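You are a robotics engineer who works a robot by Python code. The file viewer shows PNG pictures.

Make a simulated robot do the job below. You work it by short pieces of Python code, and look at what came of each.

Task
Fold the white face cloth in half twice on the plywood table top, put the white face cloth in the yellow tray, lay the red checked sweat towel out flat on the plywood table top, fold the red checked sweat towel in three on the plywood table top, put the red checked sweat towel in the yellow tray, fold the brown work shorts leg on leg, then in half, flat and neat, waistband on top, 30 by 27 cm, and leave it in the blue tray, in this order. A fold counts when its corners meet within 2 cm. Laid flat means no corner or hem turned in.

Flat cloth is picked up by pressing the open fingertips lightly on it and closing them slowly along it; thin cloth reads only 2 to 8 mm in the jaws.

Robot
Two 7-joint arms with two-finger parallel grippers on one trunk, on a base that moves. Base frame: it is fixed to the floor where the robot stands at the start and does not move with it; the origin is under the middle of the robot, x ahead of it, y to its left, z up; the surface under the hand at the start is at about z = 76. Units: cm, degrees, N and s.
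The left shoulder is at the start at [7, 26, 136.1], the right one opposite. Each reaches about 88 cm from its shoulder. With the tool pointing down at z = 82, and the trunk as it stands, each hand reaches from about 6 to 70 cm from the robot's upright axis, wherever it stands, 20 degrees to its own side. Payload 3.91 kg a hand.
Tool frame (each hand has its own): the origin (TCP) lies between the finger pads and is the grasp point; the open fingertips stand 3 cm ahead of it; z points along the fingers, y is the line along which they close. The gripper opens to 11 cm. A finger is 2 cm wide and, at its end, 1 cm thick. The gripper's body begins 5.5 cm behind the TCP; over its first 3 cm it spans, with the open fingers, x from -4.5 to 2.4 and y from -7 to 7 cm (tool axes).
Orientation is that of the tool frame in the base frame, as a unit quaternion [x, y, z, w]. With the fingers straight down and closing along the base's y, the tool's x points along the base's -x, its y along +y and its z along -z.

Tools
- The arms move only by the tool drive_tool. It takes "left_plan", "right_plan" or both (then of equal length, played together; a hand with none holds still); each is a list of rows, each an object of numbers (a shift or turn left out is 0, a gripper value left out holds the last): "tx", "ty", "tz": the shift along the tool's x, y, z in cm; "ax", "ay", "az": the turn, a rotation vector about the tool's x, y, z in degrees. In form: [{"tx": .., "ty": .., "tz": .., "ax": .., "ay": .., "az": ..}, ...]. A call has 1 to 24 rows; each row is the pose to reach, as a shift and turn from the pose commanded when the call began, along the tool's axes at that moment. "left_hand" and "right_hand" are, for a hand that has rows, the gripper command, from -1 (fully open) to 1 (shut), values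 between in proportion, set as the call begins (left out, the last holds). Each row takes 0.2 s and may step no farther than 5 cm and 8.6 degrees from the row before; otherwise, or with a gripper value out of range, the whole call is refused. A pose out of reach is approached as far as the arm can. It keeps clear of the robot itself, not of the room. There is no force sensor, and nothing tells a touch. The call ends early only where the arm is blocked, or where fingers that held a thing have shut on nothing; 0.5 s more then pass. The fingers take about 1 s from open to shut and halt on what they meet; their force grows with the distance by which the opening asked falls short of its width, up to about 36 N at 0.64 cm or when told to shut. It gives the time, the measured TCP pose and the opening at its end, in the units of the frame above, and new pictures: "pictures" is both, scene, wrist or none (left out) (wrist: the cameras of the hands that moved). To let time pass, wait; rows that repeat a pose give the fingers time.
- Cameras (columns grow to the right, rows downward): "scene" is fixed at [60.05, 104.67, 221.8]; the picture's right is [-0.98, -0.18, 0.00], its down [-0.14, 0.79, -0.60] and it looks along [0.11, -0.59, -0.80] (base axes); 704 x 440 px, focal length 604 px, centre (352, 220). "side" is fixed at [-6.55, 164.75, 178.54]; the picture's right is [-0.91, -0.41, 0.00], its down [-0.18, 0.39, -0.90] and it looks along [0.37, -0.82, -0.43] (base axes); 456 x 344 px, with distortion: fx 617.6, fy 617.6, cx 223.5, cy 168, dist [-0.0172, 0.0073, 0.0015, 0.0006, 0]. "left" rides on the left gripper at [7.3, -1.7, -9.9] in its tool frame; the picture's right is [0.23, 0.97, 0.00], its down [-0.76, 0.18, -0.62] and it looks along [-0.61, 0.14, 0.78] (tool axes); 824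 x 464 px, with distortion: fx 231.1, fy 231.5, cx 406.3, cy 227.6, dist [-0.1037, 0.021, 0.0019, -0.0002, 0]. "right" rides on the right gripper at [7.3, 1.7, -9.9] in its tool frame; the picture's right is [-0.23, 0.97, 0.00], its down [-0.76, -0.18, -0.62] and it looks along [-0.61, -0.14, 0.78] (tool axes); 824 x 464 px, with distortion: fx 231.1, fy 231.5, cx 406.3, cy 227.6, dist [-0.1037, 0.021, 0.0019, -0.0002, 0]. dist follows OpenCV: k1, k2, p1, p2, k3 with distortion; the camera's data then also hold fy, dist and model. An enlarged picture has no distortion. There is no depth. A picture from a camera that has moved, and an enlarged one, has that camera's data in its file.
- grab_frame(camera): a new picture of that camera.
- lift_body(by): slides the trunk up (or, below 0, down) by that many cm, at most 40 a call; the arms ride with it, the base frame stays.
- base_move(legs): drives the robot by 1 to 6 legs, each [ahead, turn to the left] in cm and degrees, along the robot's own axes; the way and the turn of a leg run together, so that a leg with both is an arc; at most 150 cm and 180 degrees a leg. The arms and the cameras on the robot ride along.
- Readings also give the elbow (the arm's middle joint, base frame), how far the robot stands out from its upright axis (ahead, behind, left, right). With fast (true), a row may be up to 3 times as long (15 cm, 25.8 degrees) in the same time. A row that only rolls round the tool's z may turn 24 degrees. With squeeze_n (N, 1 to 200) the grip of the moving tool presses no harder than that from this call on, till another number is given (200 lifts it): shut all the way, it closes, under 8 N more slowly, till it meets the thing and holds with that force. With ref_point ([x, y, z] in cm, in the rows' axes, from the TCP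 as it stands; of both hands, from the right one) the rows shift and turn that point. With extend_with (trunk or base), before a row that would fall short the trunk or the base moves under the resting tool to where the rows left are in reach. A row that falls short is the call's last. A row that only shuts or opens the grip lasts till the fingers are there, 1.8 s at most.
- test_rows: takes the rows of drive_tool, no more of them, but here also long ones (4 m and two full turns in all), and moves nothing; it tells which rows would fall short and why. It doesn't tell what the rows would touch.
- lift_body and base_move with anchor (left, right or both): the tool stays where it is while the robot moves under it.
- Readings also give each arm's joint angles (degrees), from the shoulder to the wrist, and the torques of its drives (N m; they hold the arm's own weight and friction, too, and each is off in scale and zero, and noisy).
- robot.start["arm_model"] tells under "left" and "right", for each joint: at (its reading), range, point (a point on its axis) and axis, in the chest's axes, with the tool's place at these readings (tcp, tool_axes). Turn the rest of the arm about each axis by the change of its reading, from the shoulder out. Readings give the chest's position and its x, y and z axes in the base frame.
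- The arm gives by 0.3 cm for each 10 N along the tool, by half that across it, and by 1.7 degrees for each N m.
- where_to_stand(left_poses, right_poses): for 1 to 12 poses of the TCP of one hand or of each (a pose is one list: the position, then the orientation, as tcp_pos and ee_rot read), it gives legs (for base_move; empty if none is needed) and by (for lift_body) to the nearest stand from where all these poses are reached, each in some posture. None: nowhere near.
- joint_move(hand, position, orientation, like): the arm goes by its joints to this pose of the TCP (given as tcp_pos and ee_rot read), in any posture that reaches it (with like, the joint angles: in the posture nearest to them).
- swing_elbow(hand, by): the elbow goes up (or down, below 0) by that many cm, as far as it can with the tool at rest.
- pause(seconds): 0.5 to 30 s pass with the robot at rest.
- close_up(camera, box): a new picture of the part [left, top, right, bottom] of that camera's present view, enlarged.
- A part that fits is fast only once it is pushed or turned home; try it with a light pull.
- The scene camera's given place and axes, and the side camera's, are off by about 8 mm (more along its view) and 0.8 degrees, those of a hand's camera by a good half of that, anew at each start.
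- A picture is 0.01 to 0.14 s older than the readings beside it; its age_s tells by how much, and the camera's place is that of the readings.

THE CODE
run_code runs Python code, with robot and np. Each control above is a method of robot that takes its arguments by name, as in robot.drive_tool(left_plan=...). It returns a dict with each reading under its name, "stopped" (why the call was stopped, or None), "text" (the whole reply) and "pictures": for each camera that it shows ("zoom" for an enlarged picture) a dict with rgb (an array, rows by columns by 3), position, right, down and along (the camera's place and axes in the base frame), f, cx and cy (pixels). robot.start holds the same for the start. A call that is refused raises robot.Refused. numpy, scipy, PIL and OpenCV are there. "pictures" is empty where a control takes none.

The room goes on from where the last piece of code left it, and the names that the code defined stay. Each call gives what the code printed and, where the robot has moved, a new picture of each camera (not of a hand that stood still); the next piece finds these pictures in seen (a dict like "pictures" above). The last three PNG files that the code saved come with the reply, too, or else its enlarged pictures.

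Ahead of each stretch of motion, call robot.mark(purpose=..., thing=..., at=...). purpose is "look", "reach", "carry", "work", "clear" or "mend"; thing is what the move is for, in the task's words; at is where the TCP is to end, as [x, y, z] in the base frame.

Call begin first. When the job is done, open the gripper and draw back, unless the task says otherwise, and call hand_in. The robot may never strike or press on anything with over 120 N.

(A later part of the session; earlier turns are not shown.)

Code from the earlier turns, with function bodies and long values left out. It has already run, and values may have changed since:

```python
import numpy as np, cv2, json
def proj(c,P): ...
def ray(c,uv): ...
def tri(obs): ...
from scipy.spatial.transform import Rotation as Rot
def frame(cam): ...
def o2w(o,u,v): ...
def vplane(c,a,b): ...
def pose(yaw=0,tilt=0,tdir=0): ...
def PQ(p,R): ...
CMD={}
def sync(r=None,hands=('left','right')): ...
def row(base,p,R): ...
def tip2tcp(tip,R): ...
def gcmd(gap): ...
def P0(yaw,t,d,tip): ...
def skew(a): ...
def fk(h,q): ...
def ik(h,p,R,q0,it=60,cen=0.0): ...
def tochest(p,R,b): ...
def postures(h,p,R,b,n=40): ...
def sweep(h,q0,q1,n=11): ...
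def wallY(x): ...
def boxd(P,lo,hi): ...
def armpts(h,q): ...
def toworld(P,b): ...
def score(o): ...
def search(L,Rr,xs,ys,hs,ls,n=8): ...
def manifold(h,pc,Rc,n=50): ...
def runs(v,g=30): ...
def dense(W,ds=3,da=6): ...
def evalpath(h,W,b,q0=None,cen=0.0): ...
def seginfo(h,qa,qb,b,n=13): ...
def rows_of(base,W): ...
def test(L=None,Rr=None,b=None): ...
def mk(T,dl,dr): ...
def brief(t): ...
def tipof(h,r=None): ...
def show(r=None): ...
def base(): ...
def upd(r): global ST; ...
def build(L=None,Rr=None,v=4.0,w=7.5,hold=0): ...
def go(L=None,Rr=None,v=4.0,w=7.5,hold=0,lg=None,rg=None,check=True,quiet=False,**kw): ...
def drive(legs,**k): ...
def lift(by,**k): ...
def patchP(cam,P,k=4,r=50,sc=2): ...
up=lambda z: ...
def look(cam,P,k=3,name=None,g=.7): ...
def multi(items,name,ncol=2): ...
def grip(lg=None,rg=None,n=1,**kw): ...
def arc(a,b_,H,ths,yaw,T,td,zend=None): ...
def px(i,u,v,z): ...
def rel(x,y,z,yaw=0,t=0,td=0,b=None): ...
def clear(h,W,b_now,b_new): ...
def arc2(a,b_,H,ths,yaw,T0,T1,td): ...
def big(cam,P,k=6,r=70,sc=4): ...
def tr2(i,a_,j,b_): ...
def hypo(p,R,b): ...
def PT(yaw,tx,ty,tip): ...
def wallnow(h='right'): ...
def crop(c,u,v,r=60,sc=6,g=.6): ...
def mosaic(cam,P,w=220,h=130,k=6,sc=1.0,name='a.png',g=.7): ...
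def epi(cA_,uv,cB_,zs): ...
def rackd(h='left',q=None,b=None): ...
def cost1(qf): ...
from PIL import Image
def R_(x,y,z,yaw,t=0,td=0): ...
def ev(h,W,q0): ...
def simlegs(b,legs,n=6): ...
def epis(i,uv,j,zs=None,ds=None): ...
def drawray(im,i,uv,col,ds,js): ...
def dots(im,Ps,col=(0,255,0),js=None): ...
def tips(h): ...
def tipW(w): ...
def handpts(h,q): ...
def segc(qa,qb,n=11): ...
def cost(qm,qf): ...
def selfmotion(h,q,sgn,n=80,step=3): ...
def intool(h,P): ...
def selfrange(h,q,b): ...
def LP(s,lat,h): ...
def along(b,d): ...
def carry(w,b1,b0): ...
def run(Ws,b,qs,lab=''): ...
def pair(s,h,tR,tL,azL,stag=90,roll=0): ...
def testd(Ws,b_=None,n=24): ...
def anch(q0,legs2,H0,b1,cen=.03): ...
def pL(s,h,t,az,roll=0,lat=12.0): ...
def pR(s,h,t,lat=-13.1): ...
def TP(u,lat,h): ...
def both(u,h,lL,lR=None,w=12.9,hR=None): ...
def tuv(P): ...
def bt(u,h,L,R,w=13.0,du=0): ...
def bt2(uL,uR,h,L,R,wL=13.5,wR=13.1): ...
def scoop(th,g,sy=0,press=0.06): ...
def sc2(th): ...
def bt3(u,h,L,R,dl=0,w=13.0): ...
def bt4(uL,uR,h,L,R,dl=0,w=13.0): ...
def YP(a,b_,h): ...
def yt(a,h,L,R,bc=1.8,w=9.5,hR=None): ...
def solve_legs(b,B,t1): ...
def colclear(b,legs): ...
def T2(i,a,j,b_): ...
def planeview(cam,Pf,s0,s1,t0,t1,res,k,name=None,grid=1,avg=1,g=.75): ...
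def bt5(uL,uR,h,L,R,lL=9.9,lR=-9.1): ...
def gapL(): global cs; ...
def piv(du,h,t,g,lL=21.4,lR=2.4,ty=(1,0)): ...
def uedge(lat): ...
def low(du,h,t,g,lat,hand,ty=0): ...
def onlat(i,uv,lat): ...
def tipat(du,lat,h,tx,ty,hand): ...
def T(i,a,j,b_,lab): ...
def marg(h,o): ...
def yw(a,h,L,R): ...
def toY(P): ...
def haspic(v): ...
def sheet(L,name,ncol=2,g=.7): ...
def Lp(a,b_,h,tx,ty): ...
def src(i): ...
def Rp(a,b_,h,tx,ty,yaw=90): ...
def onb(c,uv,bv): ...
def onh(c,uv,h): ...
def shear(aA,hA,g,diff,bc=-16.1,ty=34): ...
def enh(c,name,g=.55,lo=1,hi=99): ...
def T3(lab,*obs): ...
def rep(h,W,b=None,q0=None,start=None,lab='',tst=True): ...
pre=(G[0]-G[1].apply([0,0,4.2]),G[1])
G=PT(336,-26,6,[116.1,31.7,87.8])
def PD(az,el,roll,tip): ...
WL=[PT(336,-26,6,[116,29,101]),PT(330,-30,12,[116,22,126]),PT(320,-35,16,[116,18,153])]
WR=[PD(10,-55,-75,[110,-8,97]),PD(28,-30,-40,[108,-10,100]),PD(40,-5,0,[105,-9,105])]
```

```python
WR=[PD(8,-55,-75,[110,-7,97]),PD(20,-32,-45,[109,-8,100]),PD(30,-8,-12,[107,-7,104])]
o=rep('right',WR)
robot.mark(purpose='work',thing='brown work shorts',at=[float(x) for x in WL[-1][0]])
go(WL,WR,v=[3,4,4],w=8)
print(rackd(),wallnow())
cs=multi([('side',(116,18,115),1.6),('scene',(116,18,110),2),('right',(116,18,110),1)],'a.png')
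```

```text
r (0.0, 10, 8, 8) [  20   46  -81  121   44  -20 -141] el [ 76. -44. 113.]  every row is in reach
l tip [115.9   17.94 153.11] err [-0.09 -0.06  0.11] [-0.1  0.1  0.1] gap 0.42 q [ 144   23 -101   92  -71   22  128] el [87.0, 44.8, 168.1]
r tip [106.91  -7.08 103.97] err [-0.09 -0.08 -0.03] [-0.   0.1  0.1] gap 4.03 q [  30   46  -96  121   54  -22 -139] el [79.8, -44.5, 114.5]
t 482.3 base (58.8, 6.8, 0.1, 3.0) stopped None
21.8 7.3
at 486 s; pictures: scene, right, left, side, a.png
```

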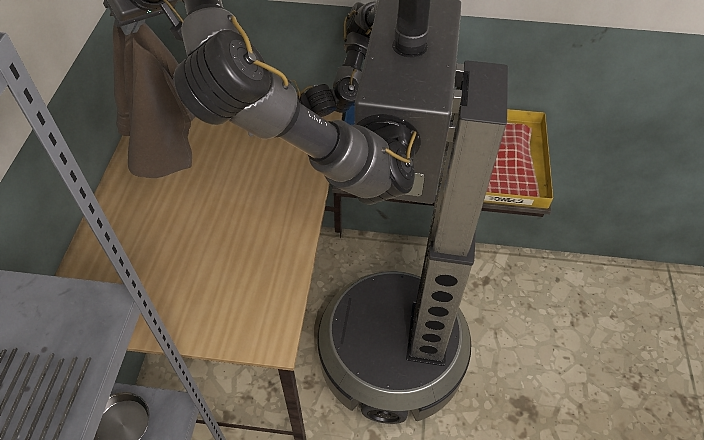

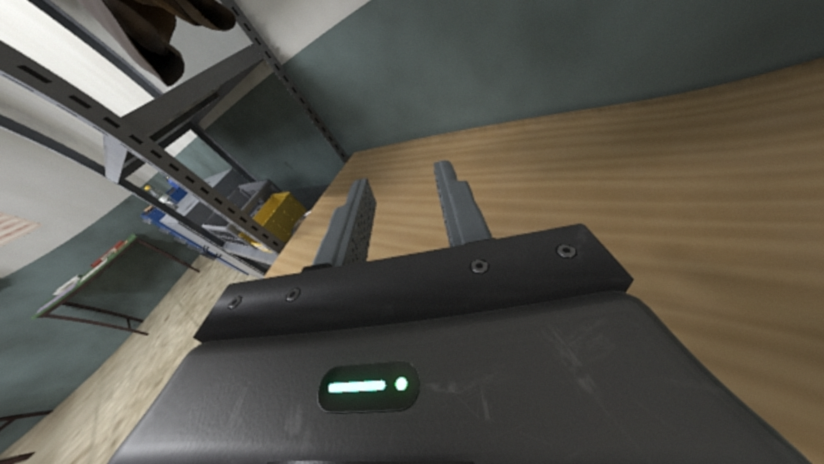

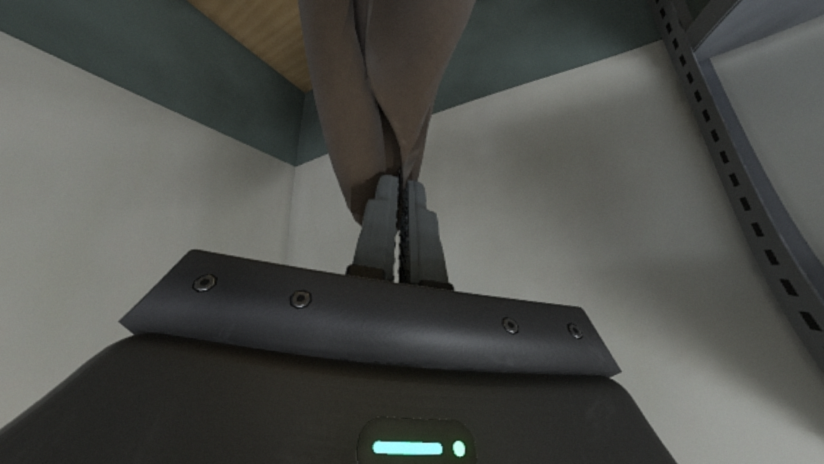

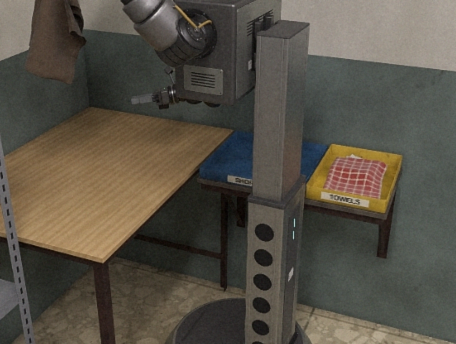

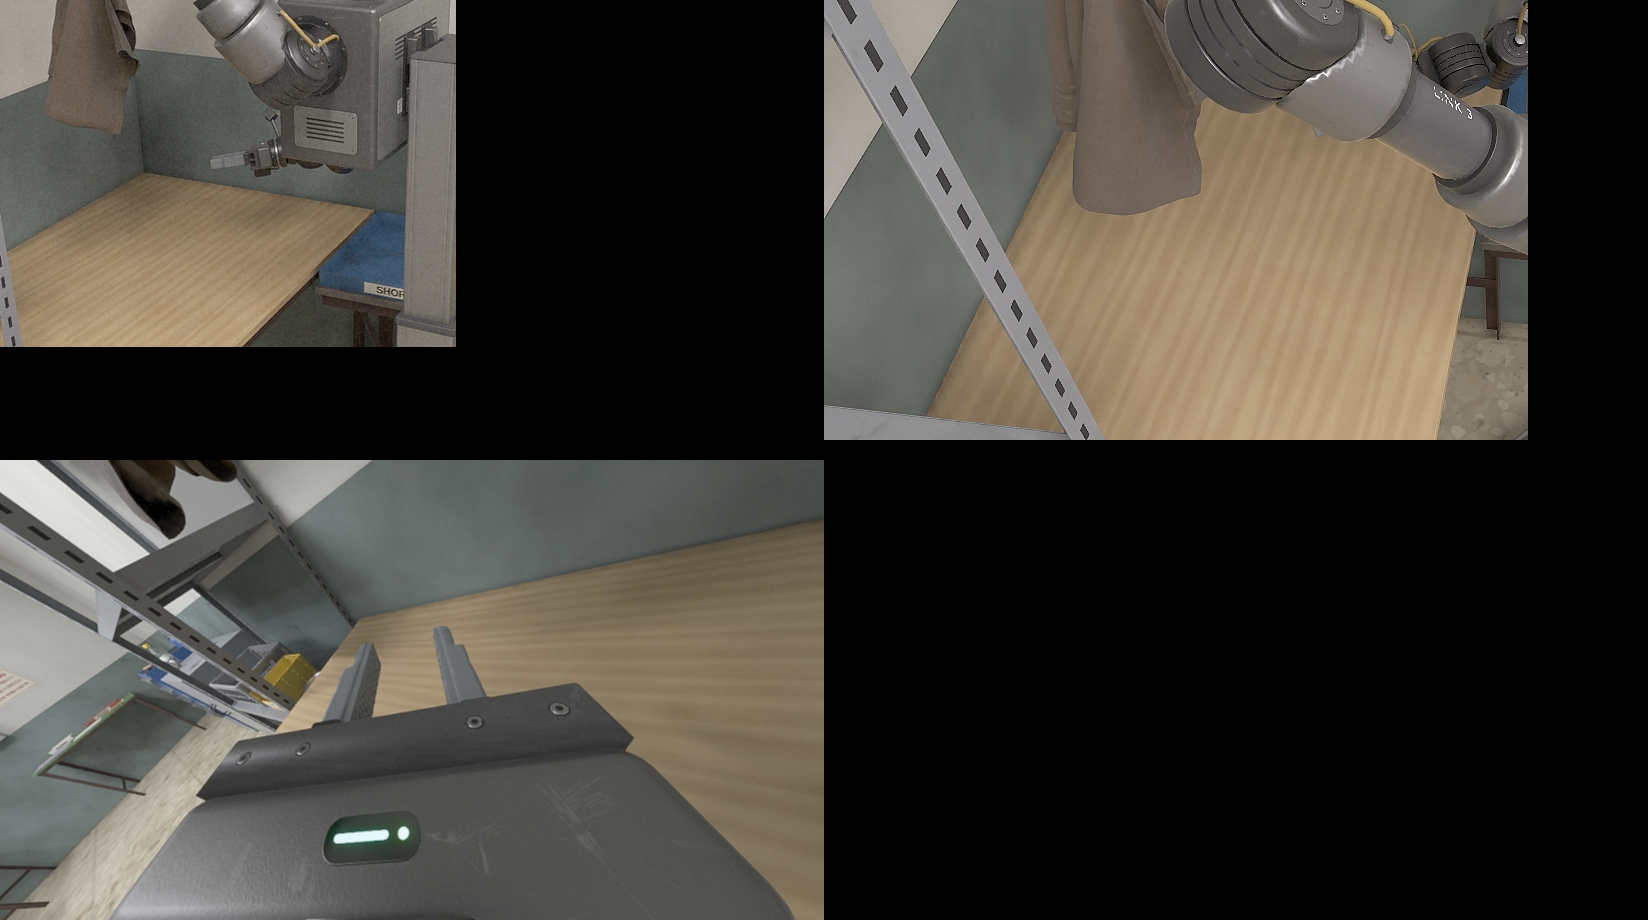

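```python
hA=mosaic('scene',(116,18,130),w=120,h=190,k=6,sc=1.1,name=None); hB=mosaic('side',(116,18,124),w=80,h=100,k=6,sc=2,name=None); hC=mosaic('right',(116,18,120),w=170,h=110,k=5,sc=1.2,name=None)
a=enh(hA,None); b_=enh(hB,None); H=max(a.shape[0],b_.shape[0]); out=np.zeros((H,a.shape[1]+b_.shape[1],3),np.uint8); out[:a.shape[0],:a.shape[1]]=a; out[:b_.shape[0],a.shape[1]:]=b_; Image.fromarray(out).save('a.png'); print(a.shape)
enh(hC,'b.png',g=.3);
```

```text
(1254, 792, 3)
at 492 s; pictures: a.png, b.png
```

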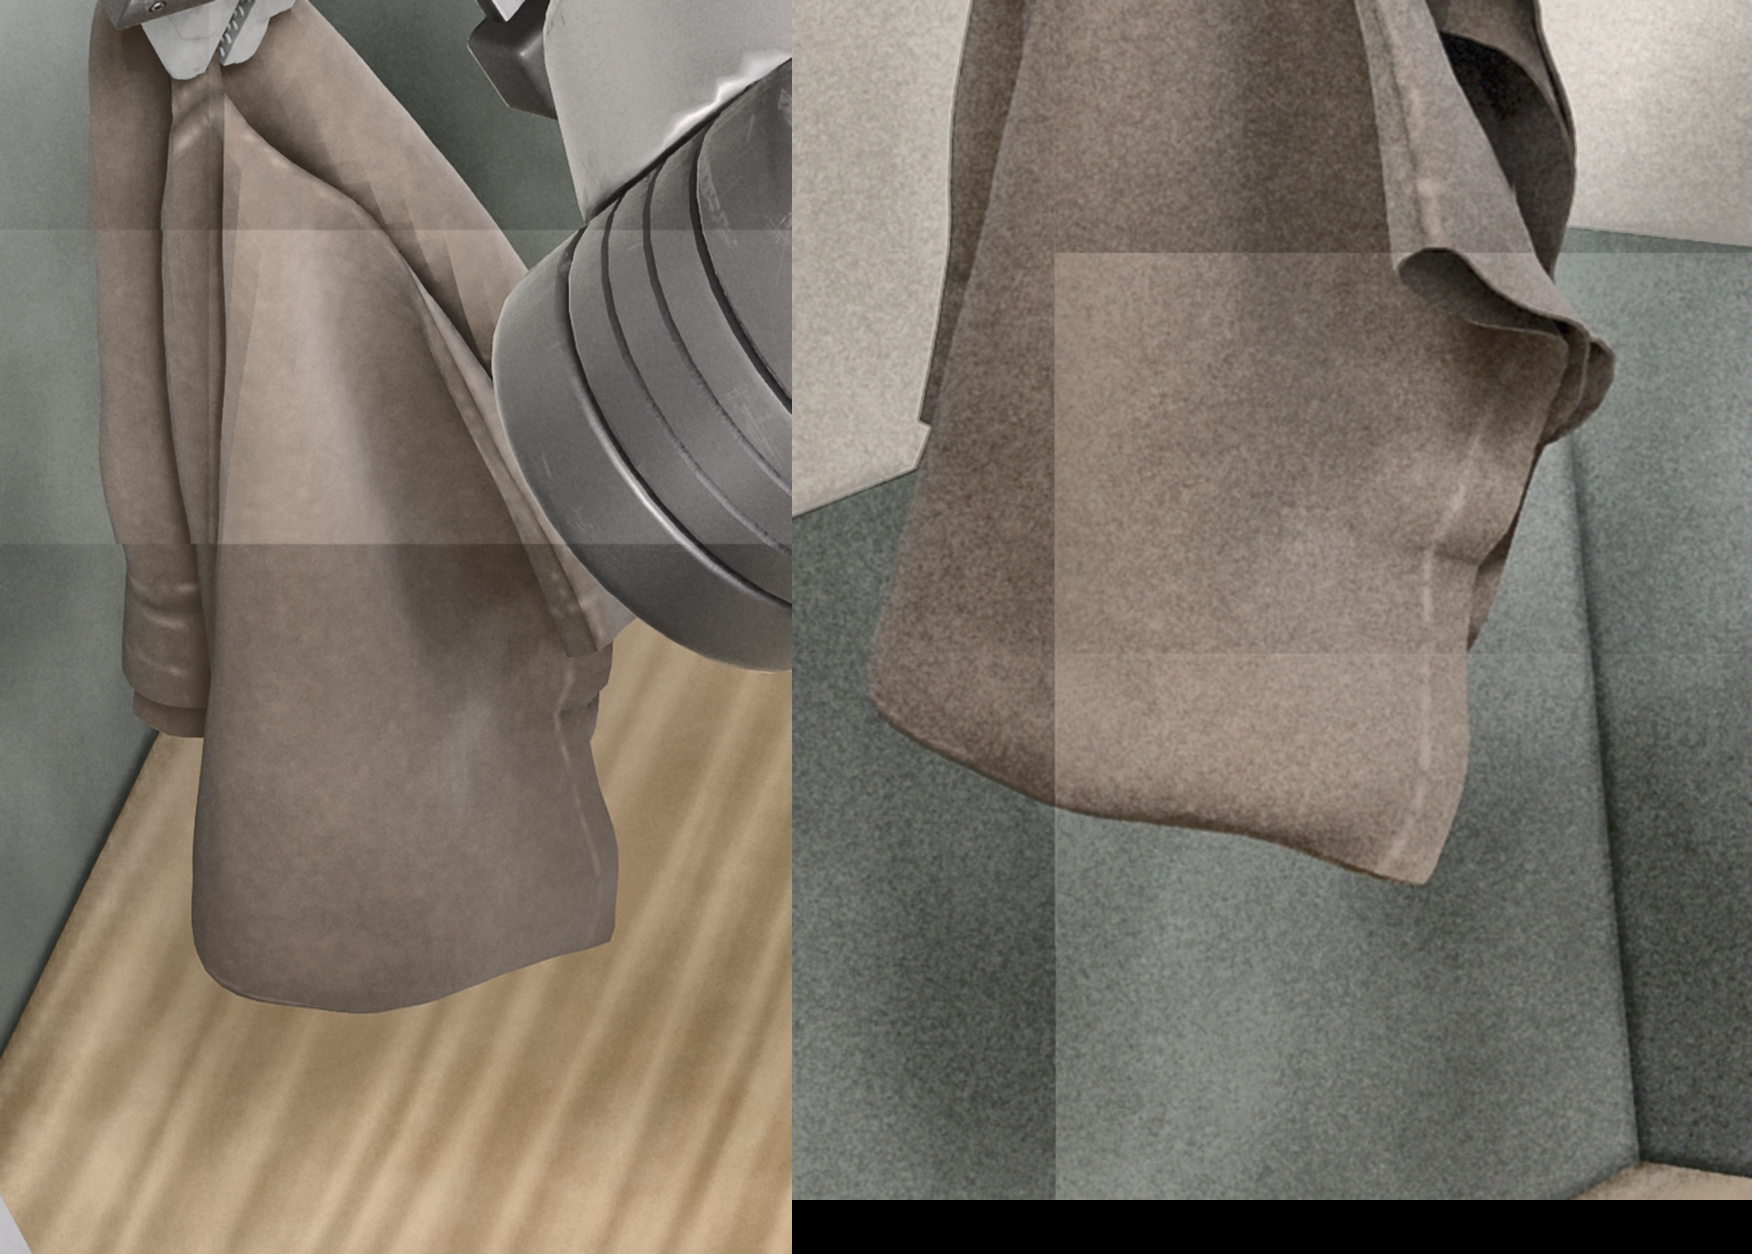

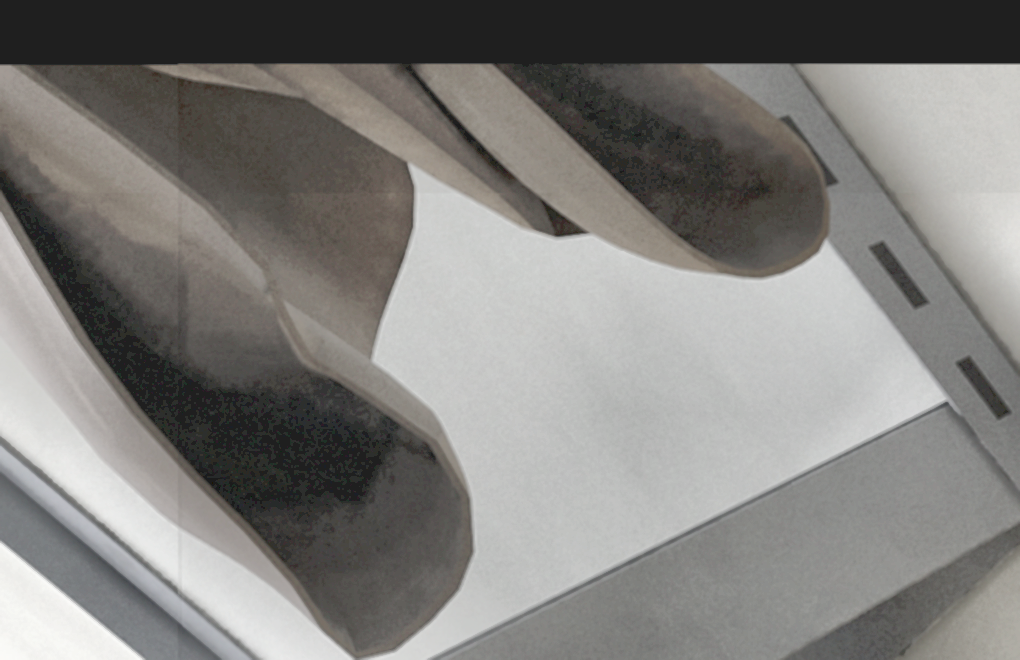

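```python
T3('wb',(hA,(135,712)),(hB,(922-792,420)))
T3('hem c',(hA,(611,940)),(hB,(1423-792,884)),(hC,(358,657)))
T3('hem in',(hA,(570,655)),(hB,(1398-792,268)))
T3('low',(hA,(205,975)),(hB,(872-792,705)))
f1=frame('scene'); f2=frame('scene'); print(np.abs(f1['rgb'].astype(int)-f2['rgb'])[0:190,100:200].mean())
for d in (30,35,40,45): print([ (hC['position']+d*ray(hC,uv)).round(0) for uv in [(780,270),(555,235)]])
```

```text
wb [123.7  21.7 128.6] [0.26 0.26]
hem c [110.8  19.8 117.7] [0.15 0.03 0.17]
hem in [107.5  22.3 134.4] [0.09 0.09]
low [120.4  28.3 123.5] [0.11 0.11]
1.175701754385965
[array([115.,   9., 117.]), array([113.,  10., 119.])]
[array([117.,  13., 118.]), array([115.,  14., 120.])]
[array([120.,  17., 119.]), array([118.,  18., 121.])]
[array([123.,  21., 120.]), array([120.,  22., 122.])]
at 492 s; pictures: none, as the robot has not moved
```

```python
def spin(w,deg): return (w[0],w[1]*Rot.from_euler('z',deg,degrees=True))
L0=CMD['left']; WL=[(L0[0]+np.array([0,-1.,0.7])*i,spin(L0,42*i)[1]) for i in (1,2,3)]
rep('left',WL)
for WR in ([PD(22,0,-65,[109,-4,106]),PD(18,12,-125,[109,-2,108]),PD(18,24,-180,[108,0,110])],):
    o=rep('right',WR); print([tuple(x['el'].round()) for x in o[::4]])
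print(L0[1].apply([1,0,0]),WL[-1][1].apply([1,0,0]))
```

```text
l (0.0, 13, 68, 16) [ 148   18 -106   87  -67   27    4] el [ 86.  41. 170.] rack 21.7 every row is in reach
 r (0.0, 23, 7, 16) [  0  16 -54 105  40  16   7] el [ 68. -27. 102.]  every row is in reach
[(np.float64(79.0), np.float64(-44.0), np.float64(114.0)), (np.float64(78.0), np.float64(-42.0), np.float64(111.0)), (np.float64(76.0), np.float64(-39.0), np.float64(109.0)), (np.float64(74.0), np.float64(-37.0), np.float64(107.0)), (np.float64(72.0), np.float64(-35.0), np.float64(105.0)), (np.float64(71.0), np.float64(-32.0), np.float64(104.0)), (np.float64(70.0), np.float64(-31.0), np.float64(103.0)), (np.float64(69.0), np.float64(-29.0), np.float64(103.0))]
[-0.58  0.56 -0.6 ] [0.82 0.31 0.49]
at 492 s; pictures: scene, side
```

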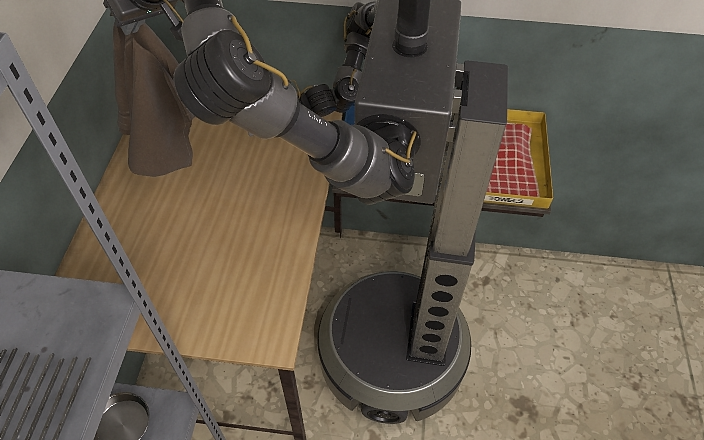

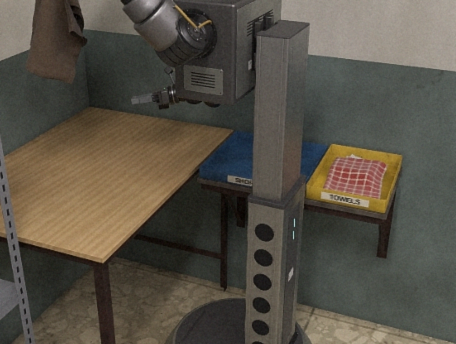

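```python
WL=[(L0[0]+np.array([0.3,-1.3,-0.6])*i,spin(L0,42*i)[1]) for i in (1,2,3)]
WR=[PD(22,0,-65,[109,-4,105]),PD(18,12,-125,[108.5,-2,106]),PD(20,24,-180,[107,-1,107])]
robot.mark(purpose='reach',thing='brown work shorts',at=[105,-2,106])
go(WL,WR,v=3,w=8,rg=6)
print(wallnow())
robot.pause(seconds=1.5)
hC=mosaic('right',(117,14,122),w=260,h=260,k=3,sc=1.4,name=None); enh(hC,'a.png',g=.35)
cs=multi([('side',(117,14,125),4),('scene',(117,14,128),2.3)],'b.png')
```

```text
l tip [116.8   14.07 151.26] err [-0.11 -0.03  0.05] [-0.  -0.3 -0.1] gap 0.42 q [ 151   16 -118   94  -52   25   12] el [84.6, 40.7, 171.1]
r tip [106.95  -1.18 106.99] err [-0.04 -0.18 -0.01] [0.2 0.1 0.2] gap 6.03 q [ 12  23 -77  99  62  15  19] el [73.9, -31.3, 104.1]
t 497.0 base (58.7, 6.8, 0.1, 3.0) stopped None
20.7
at 501 s; pictures: scene, right, left, side, a.png, b.png
```

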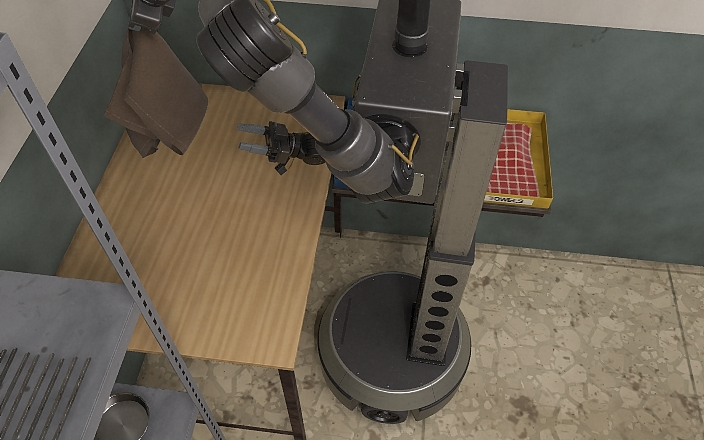

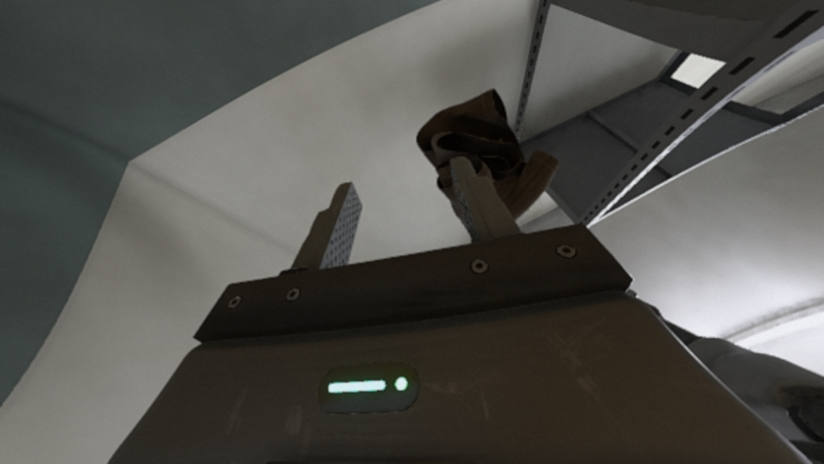

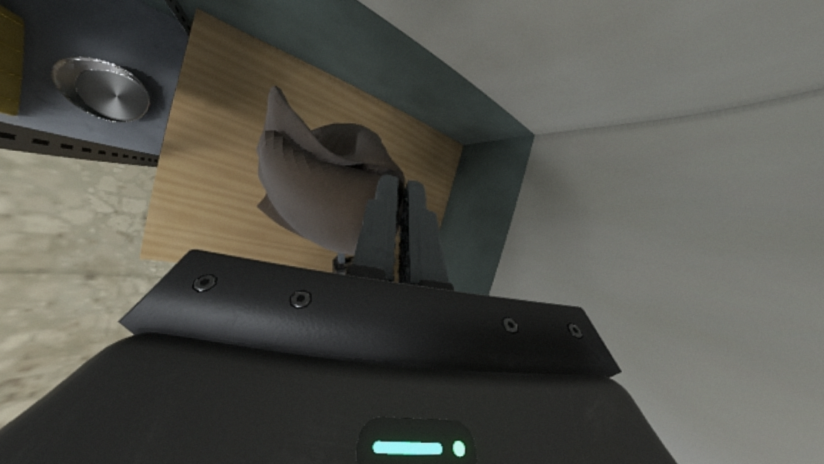

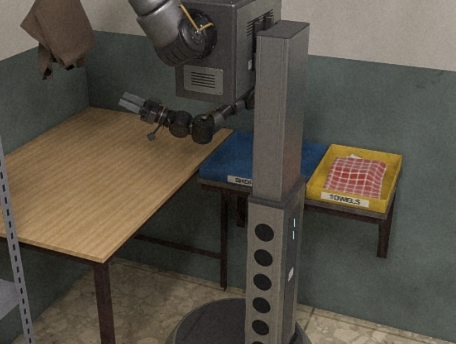

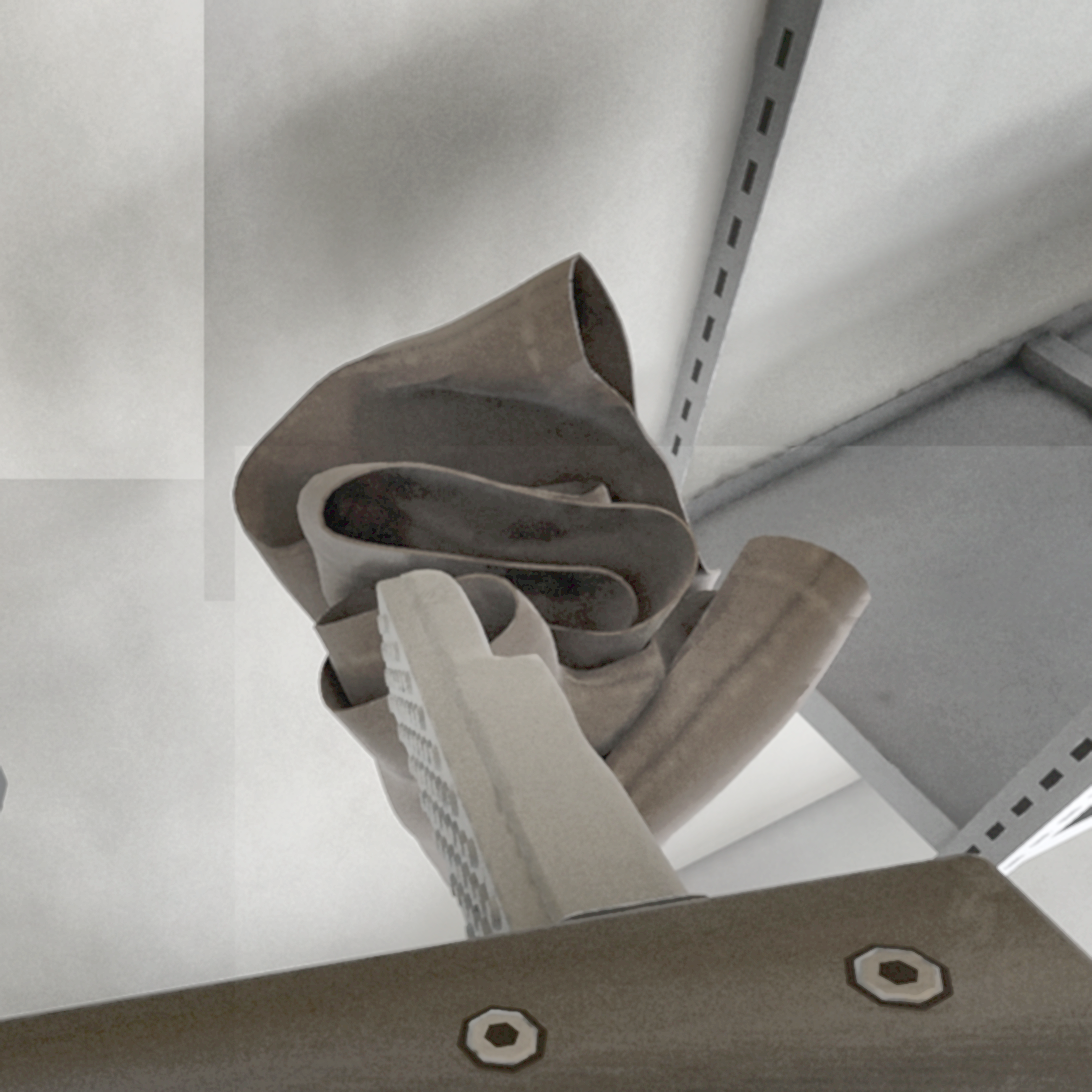

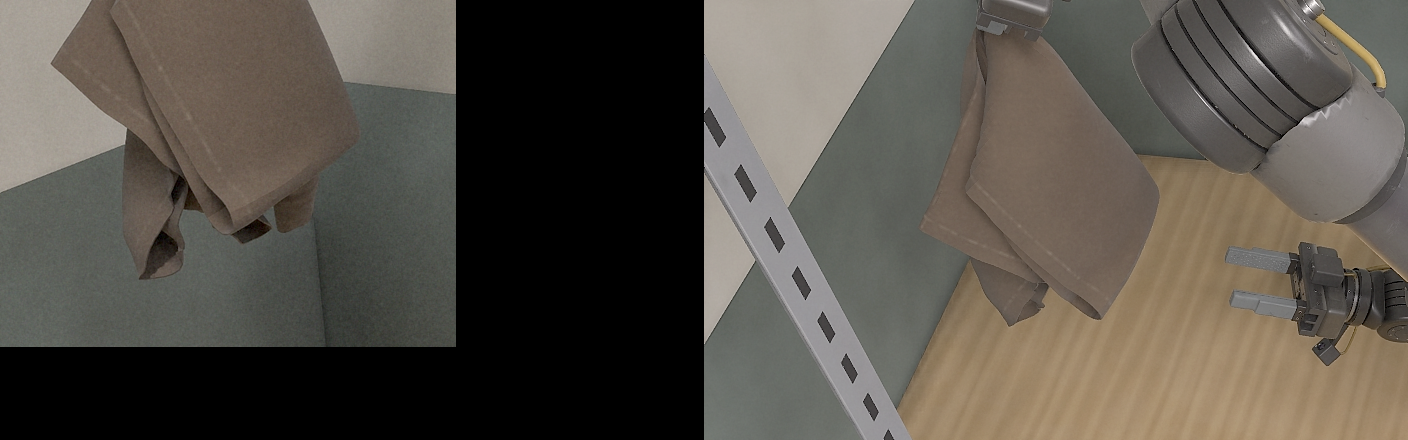

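```python
hB=mosaic('side',(117,11,117),w=50,h=36,k=6,sc=3.6,name=None); enh(hB,'a.png',g=.35)
hC=mosaic('right',(117,11,120),w=130,h=110,k=6,sc=1.5,name=None); enh(hC,'b.png',g=.3)
print(hC['position'])
```

```text
[98.   -2.66 95.61]
at 501 s; pictures: a.png, b.png
```

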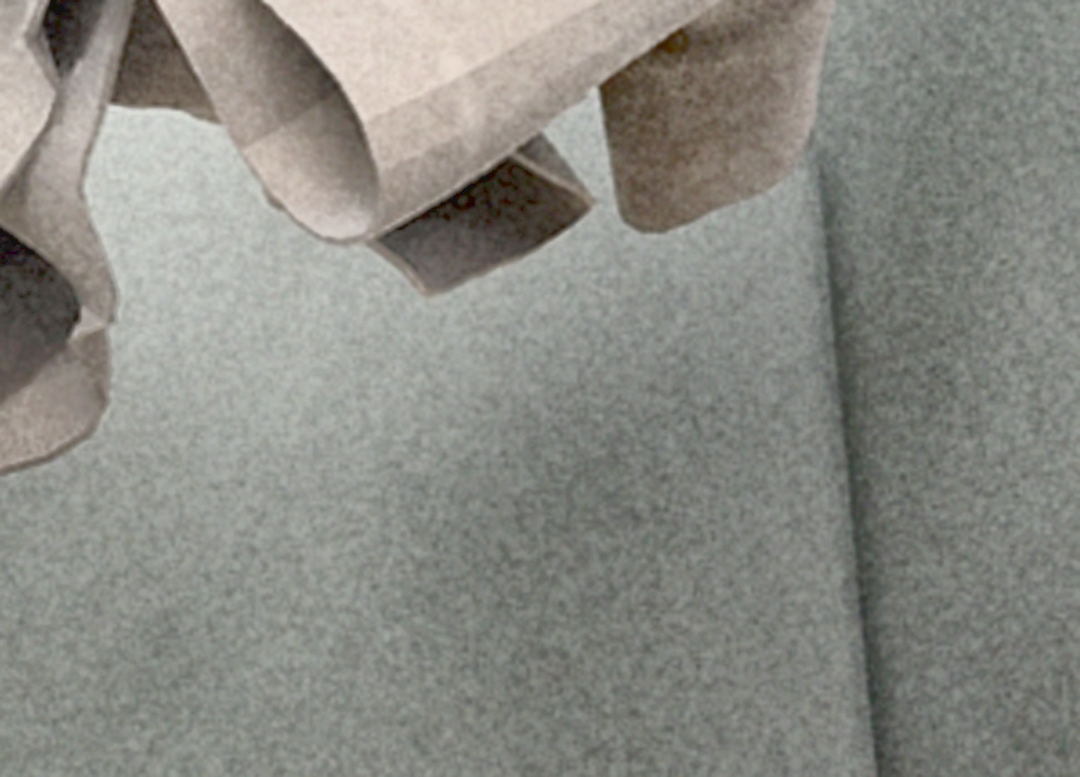

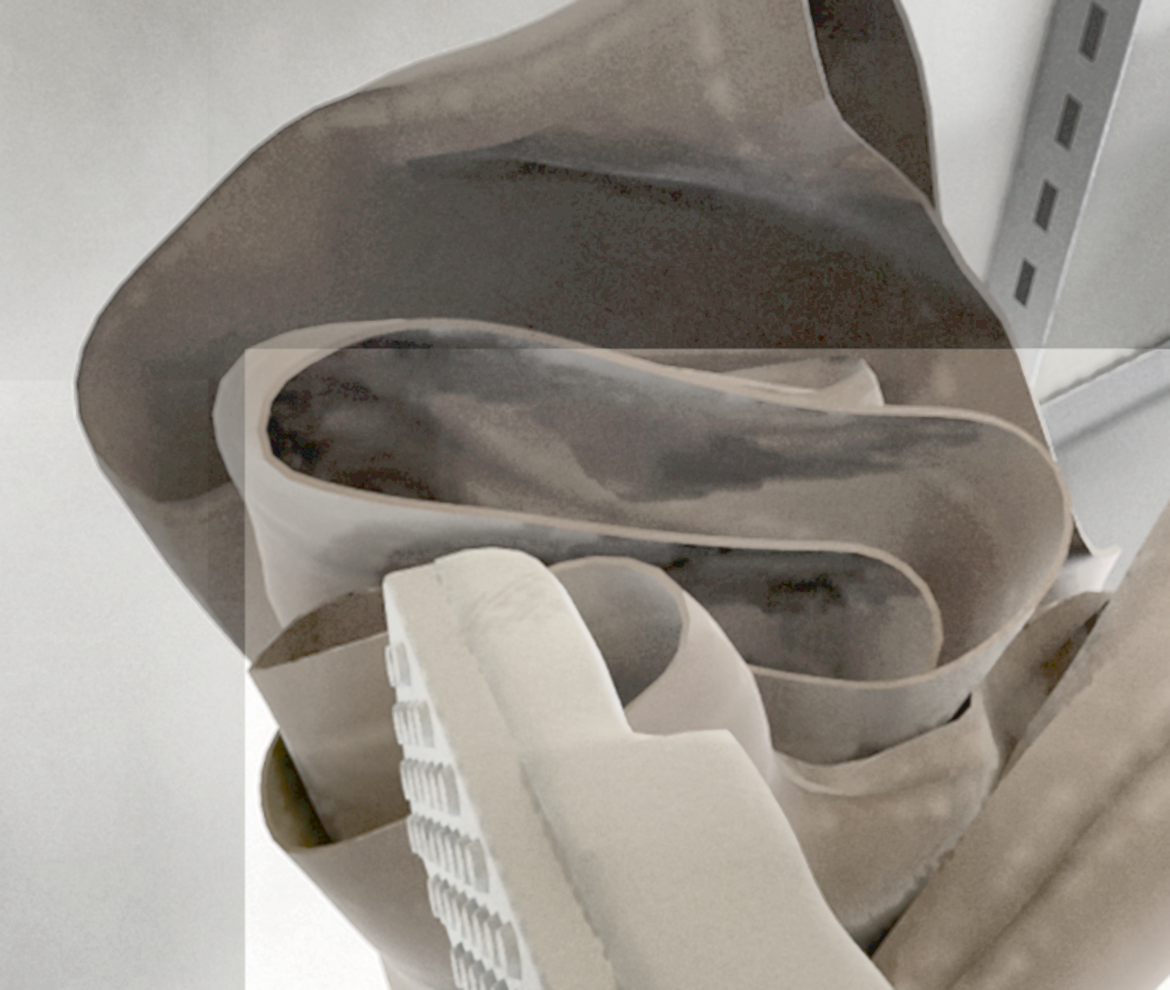

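```python
for lab,uv in [('end1',(265,430)),('bend',(1068,520)),('end2',(688,610)),('c',(252,668)),('d',(262,800)),('leg',(78,390))]:
    print(lab,[(d,(hC['position']+d*ray(hC,uv)).round(0).tolist(),proj(hB,hC['position']+d*ray(hC,uv))[0].round().tolist()) for d in (24,28,32,36)])
```

```text
end1 [(24, [114.0, 5.0, 112.0], [1004.0, 599.0]), (28, [116.0, 6.0, 115.0], [799.0, 425.0]), (32, [119.0, 7.0, 118.0], [592.0, 249.0]), (36, [122.0, 8.0, 121.0], [382.0, 70.0])]
bend [(24, [108.0, 10.0, 113.0], [1070.0, 724.0]), (28, [110.0, 13.0, 116.0], [868.0, 565.0]), (32, [112.0, 15.0, 119.0], [661.0, 402.0]), (36, [114.0, 17.0, 121.0], [449.0, 234.0])]
end2 [(24, [110.0, 7.0, 114.0], [1083.0, 594.0]), (28, [112.0, 9.0, 117.0], [888.0, 414.0]), (32, [114.0, 11.0, 120.0], [688.0, 231.0]), (36, [116.0, 12.0, 123.0], [484.0, 44.0])]
c [(24, [112.0, 3.0, 114.0], [1116.0, 487.0]), (28, [115.0, 4.0, 117.0], [930.0, 292.0]), (32, [117.0, 5.0, 120.0], [742.0, 95.0]), (36, [119.0, 6.0, 123.0], [551.0, -104.0])]
d [(24, [111.0, 3.0, 115.0], [1185.0, 429.0]), (28, [114.0, 4.0, 118.0], [1011.0, 224.0]), (32, [116.0, 5.0, 121.0], [835.0, 17.0]), (36, [118.0, 6.0, 124.0], [657.0, -193.0])]
leg [(24, [115.0, 3.0, 112.0], [1001.0, 597.0]), (28, [118.0, 4.0, 114.0], [798.0, 424.0]), (32, [121.0, 5.0, 117.0], [594.0, 249.0]), (36, [123.0, 6.0, 120.0], [387.0, 73.0])]
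at 501 s; pictures: none, as the robot has not moved
```

```python
def PZ(z,x,tip):
    z=np.array(z,float); z/=np.linalg.norm(z); x=np.array(x,float); x=x-z*(x@z); x/=np.linalg.norm(x)
    R=Rot.from_matrix(np.stack([x,np.cross(z,x),z],1)); return tip2tcp(tip,R),R
def azv(a,e=0): a,e=np.radians([a,e]); return np.array([np.cos(e)*np.cos(a),np.cos(e)*np.sin(a),np.sin(e)])
E1=np.array([119.0,7.6,118.3])
for az,el in [(125,75),(100,72),(70,72)]:
    z=azv(az,el); W=[PZ(z,azv(-55),E1-8*z),PZ(z,azv(-55),E1+2*z)]
    rep('right',W,lab=str((az,el)))
for rot in (-40,-60,-80):
    c0=tipof('left'); E=c0+Rot.from_euler('z',rot,degrees=True).apply(E1-c0); z=azv(125+rot,65)
    W=[PZ(z,azv(-55+rot),E-8*z),PZ(z,azv(-55+rot),E+2*z)]; rep('right',W,lab='rot %d'%rot)
```

```text
(125, 75) r (8.3, 5, 21, 5) [ 45 -13 -34  22   0 107 -87] el [ 93.  -9. 115.]  right hand would fall short: row 7, 8, 9, 10, 11, 12, 13, 14, 15, 16, 17, 18, 19 (row 7: the arm would meet the robot's body; short by 1.3 cm and 8.0 
(100, 72) r (5.9, 0, 21, 5) [ 52 -16 -33   4   0 115 -86] el [ 96.  -7. 119.]  right hand would fall short: row 9, 12, 13, 14, 15, 16, 17, 18, 19 (row 9: the arm would meet the robot's body; short by 0.5 cm and 3.0 degrees; the l
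(70, 72) r (3.0, 6, 21, 5) [ 40 -11 -31  29   0  97 -83] el [ 92. -10. 113.]  right hand would fall short: row 13, 14, 15, 16 (row 13: the arm is stretched; short by 1.0 cm and 6.0 degrees; another posture of the arm reaches the
rot -40 r (0.0, 2, 21, 5) [  32   -3  -44   52   17   85 -114] el [ 88. -15. 108.]  every row is in reach
rot -60 r (0.0, 10, 21, 5) [  28   -4  -55   57   50   72 -111] el [ 85. -14. 107.]  right hand would fall short: row 12, 13, 14, 15, 16, 17, 18, 19, 20, 21, 22, 23, 24 (row 12: the arm would meet the robot's body; short by 0.4 cm and 
rot -80 r (0.0, 8, 21, 5) [  26   -6  -60   59   59   63 -127] el [ 83. -12. 106.]  right hand would fall short: row 12, 13, 14, 15, 16, 17, 18, 19, 20, 21, 22, 23, 24 (row 12: the arm would meet the robot's body; short by 0.4 cm and
at 501 s; pictures: scene, side
```

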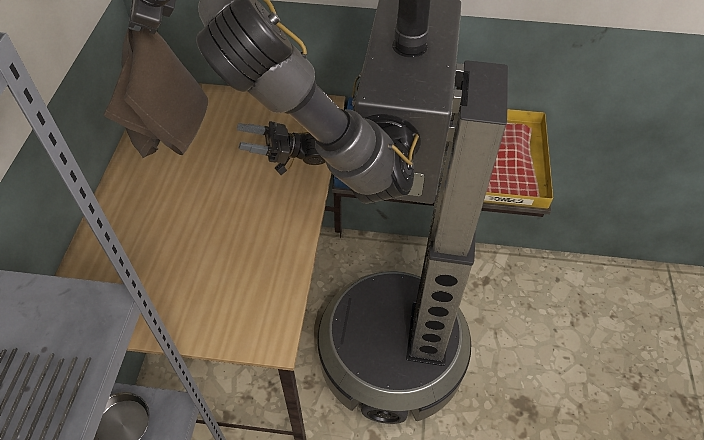

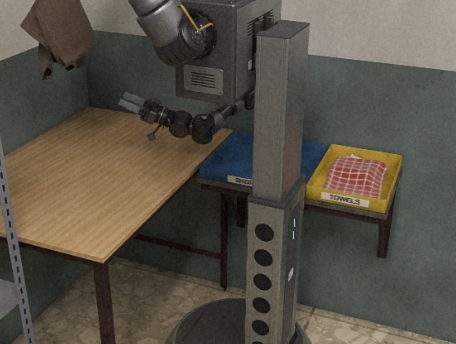

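```python
c0=tipof('left'); L0=CMD['left']
for rot,dl in [(-45,(0,-11,4)),(-65,(0,-11,4)),(-65,(-2,-13,7)),(-85,(2,-12,5))]:
    dl=np.array(dl,float); E=c0+dl+Rot.from_euler('z',rot,degrees=True).apply(E1-c0); z=azv(125+rot,66)
    Rl=Rot.from_euler('z',-12,degrees=True)*spin(L0,-(rot+12)*1.08)[1]; Ll=(tip2tcp(c0+dl,Rl),Rl)
    print(rot,dl,E.round(1))
    rep('left',[Ll]); W=[PZ(z,azv(-55+rot),E-9*z),PZ(z,azv(-55+rot),E+2*z)]; rep('right',W)
```

```text
-45 [  0. -11.   4.] [113.8  -3.1 122.3]
 l (0.0, 21, 57, 12) [ 145    4 -105   73  -61   32  -39] el [ 88.  33. 170.] rack 24.3 every row is in reach
 r (0.0, 14, 21, 8) [ 30  10 -49  67  50  73 -87] el [ 86. -23. 108.]  every row is in reach
-65 [  0. -11.   4.] [111.9  -1.7 122.3]
 l (0.0, 21, 57, 12) [ 145    4 -104   73  -61   31  -61] el [ 88.  33. 170.] rack 23.9 every row is in reach
 r (0.0, 21, 21, 9) [  28   13  -59   77   56   59 -110] el [ 85. -25. 107.]  every row is in reach
-65 [ -2. -13.   7.] [109.9  -3.7 125.3]
 l (0.0, 21, 55, 10) [ 149    1 -105   68  -62   36  -60] el [ 86.  30. 171.] rack 24.4 every row is in reach
 r (0.0, 24, 21, 11) [  27   20  -60   89   52   53 -115] el [ 84. -29. 107.]  every row is in reach
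-85 [  2. -12.   5.] [112.5  -0.7 123.3]
 l (0.0, 21, 56, 11) [ 145    0 -108   64  -60   36  -86] el [ 88.  30. 169.] rack 23.9 every row is in reach
 r (0.0, 20, 21, 9) [  27   11  -59   80   57   51 -131] el [ 84. -24. 106.]  every row is in reach
at 501 s; pictures: scene, side
```

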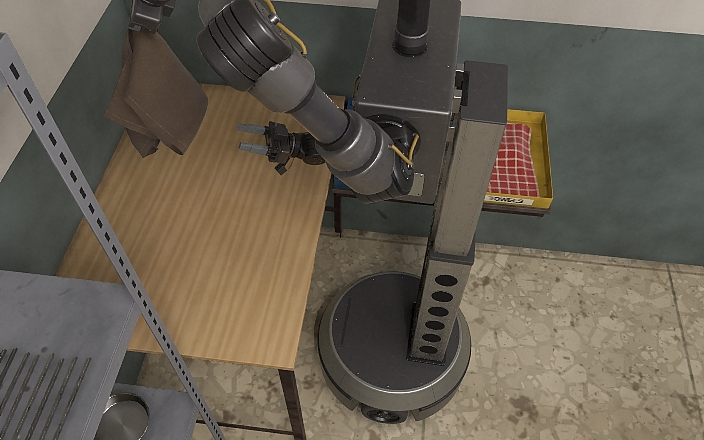

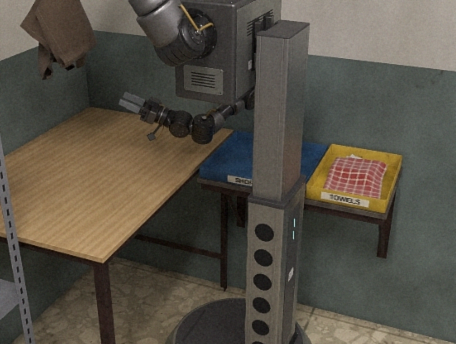

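```python
rot=-50; dl=np.array([0,-11,4.]); E=c0+dl+Rot.from_euler('z',rot,degrees=True).apply(E1-c0); z=azv(125+rot,66)
Rl=Rot.from_euler('z',-12,degrees=True)*spin(L0,-(rot+12)*1.08)[1]; Ll=(tip2tcp(c0+dl,Rl),Rl)
Rr=PZ(z,azv(-55+rot),E-10*z)
robot.mark(purpose='reach',thing='brown work shorts',at=[float(x) for x in E-z])
go([Ll],[Rr],v=1.5,w=7,rg=5)
robot.pause(seconds=1.0)
hC=mosaic('right',E+up(2),w=260,h=200,k=3,sc=1.5,name=None); enh(hC,'a.png',g=.3)
hB=mosaic('side',E,w=60,h=44,k=6,sc=3,name=None); enh(hB,'b.png',g=.35);
```

```text
l tip [116.77   3.01 155.39] err [-0.03 -0.05  0.13] [-0.1 -0.1 -0.1] gap 0.42 q [ 153    2 -122   78  -40   39  -32] el [84.4, 31.9, 172.2]
r tip [112.13  -6.85 113.18] err [-0.08 -0.15  0.02] [-0.1  0.1  0.2] gap 5.04 q [ 25  -2 -22  42  54 106 -73] el [84.3, -16.6, 106.2]
t 506.2 base (58.7, 6.8, 0.1, 3.1) stopped None
at 509 s; pictures: scene, right, left, side, a.png, b.png
```

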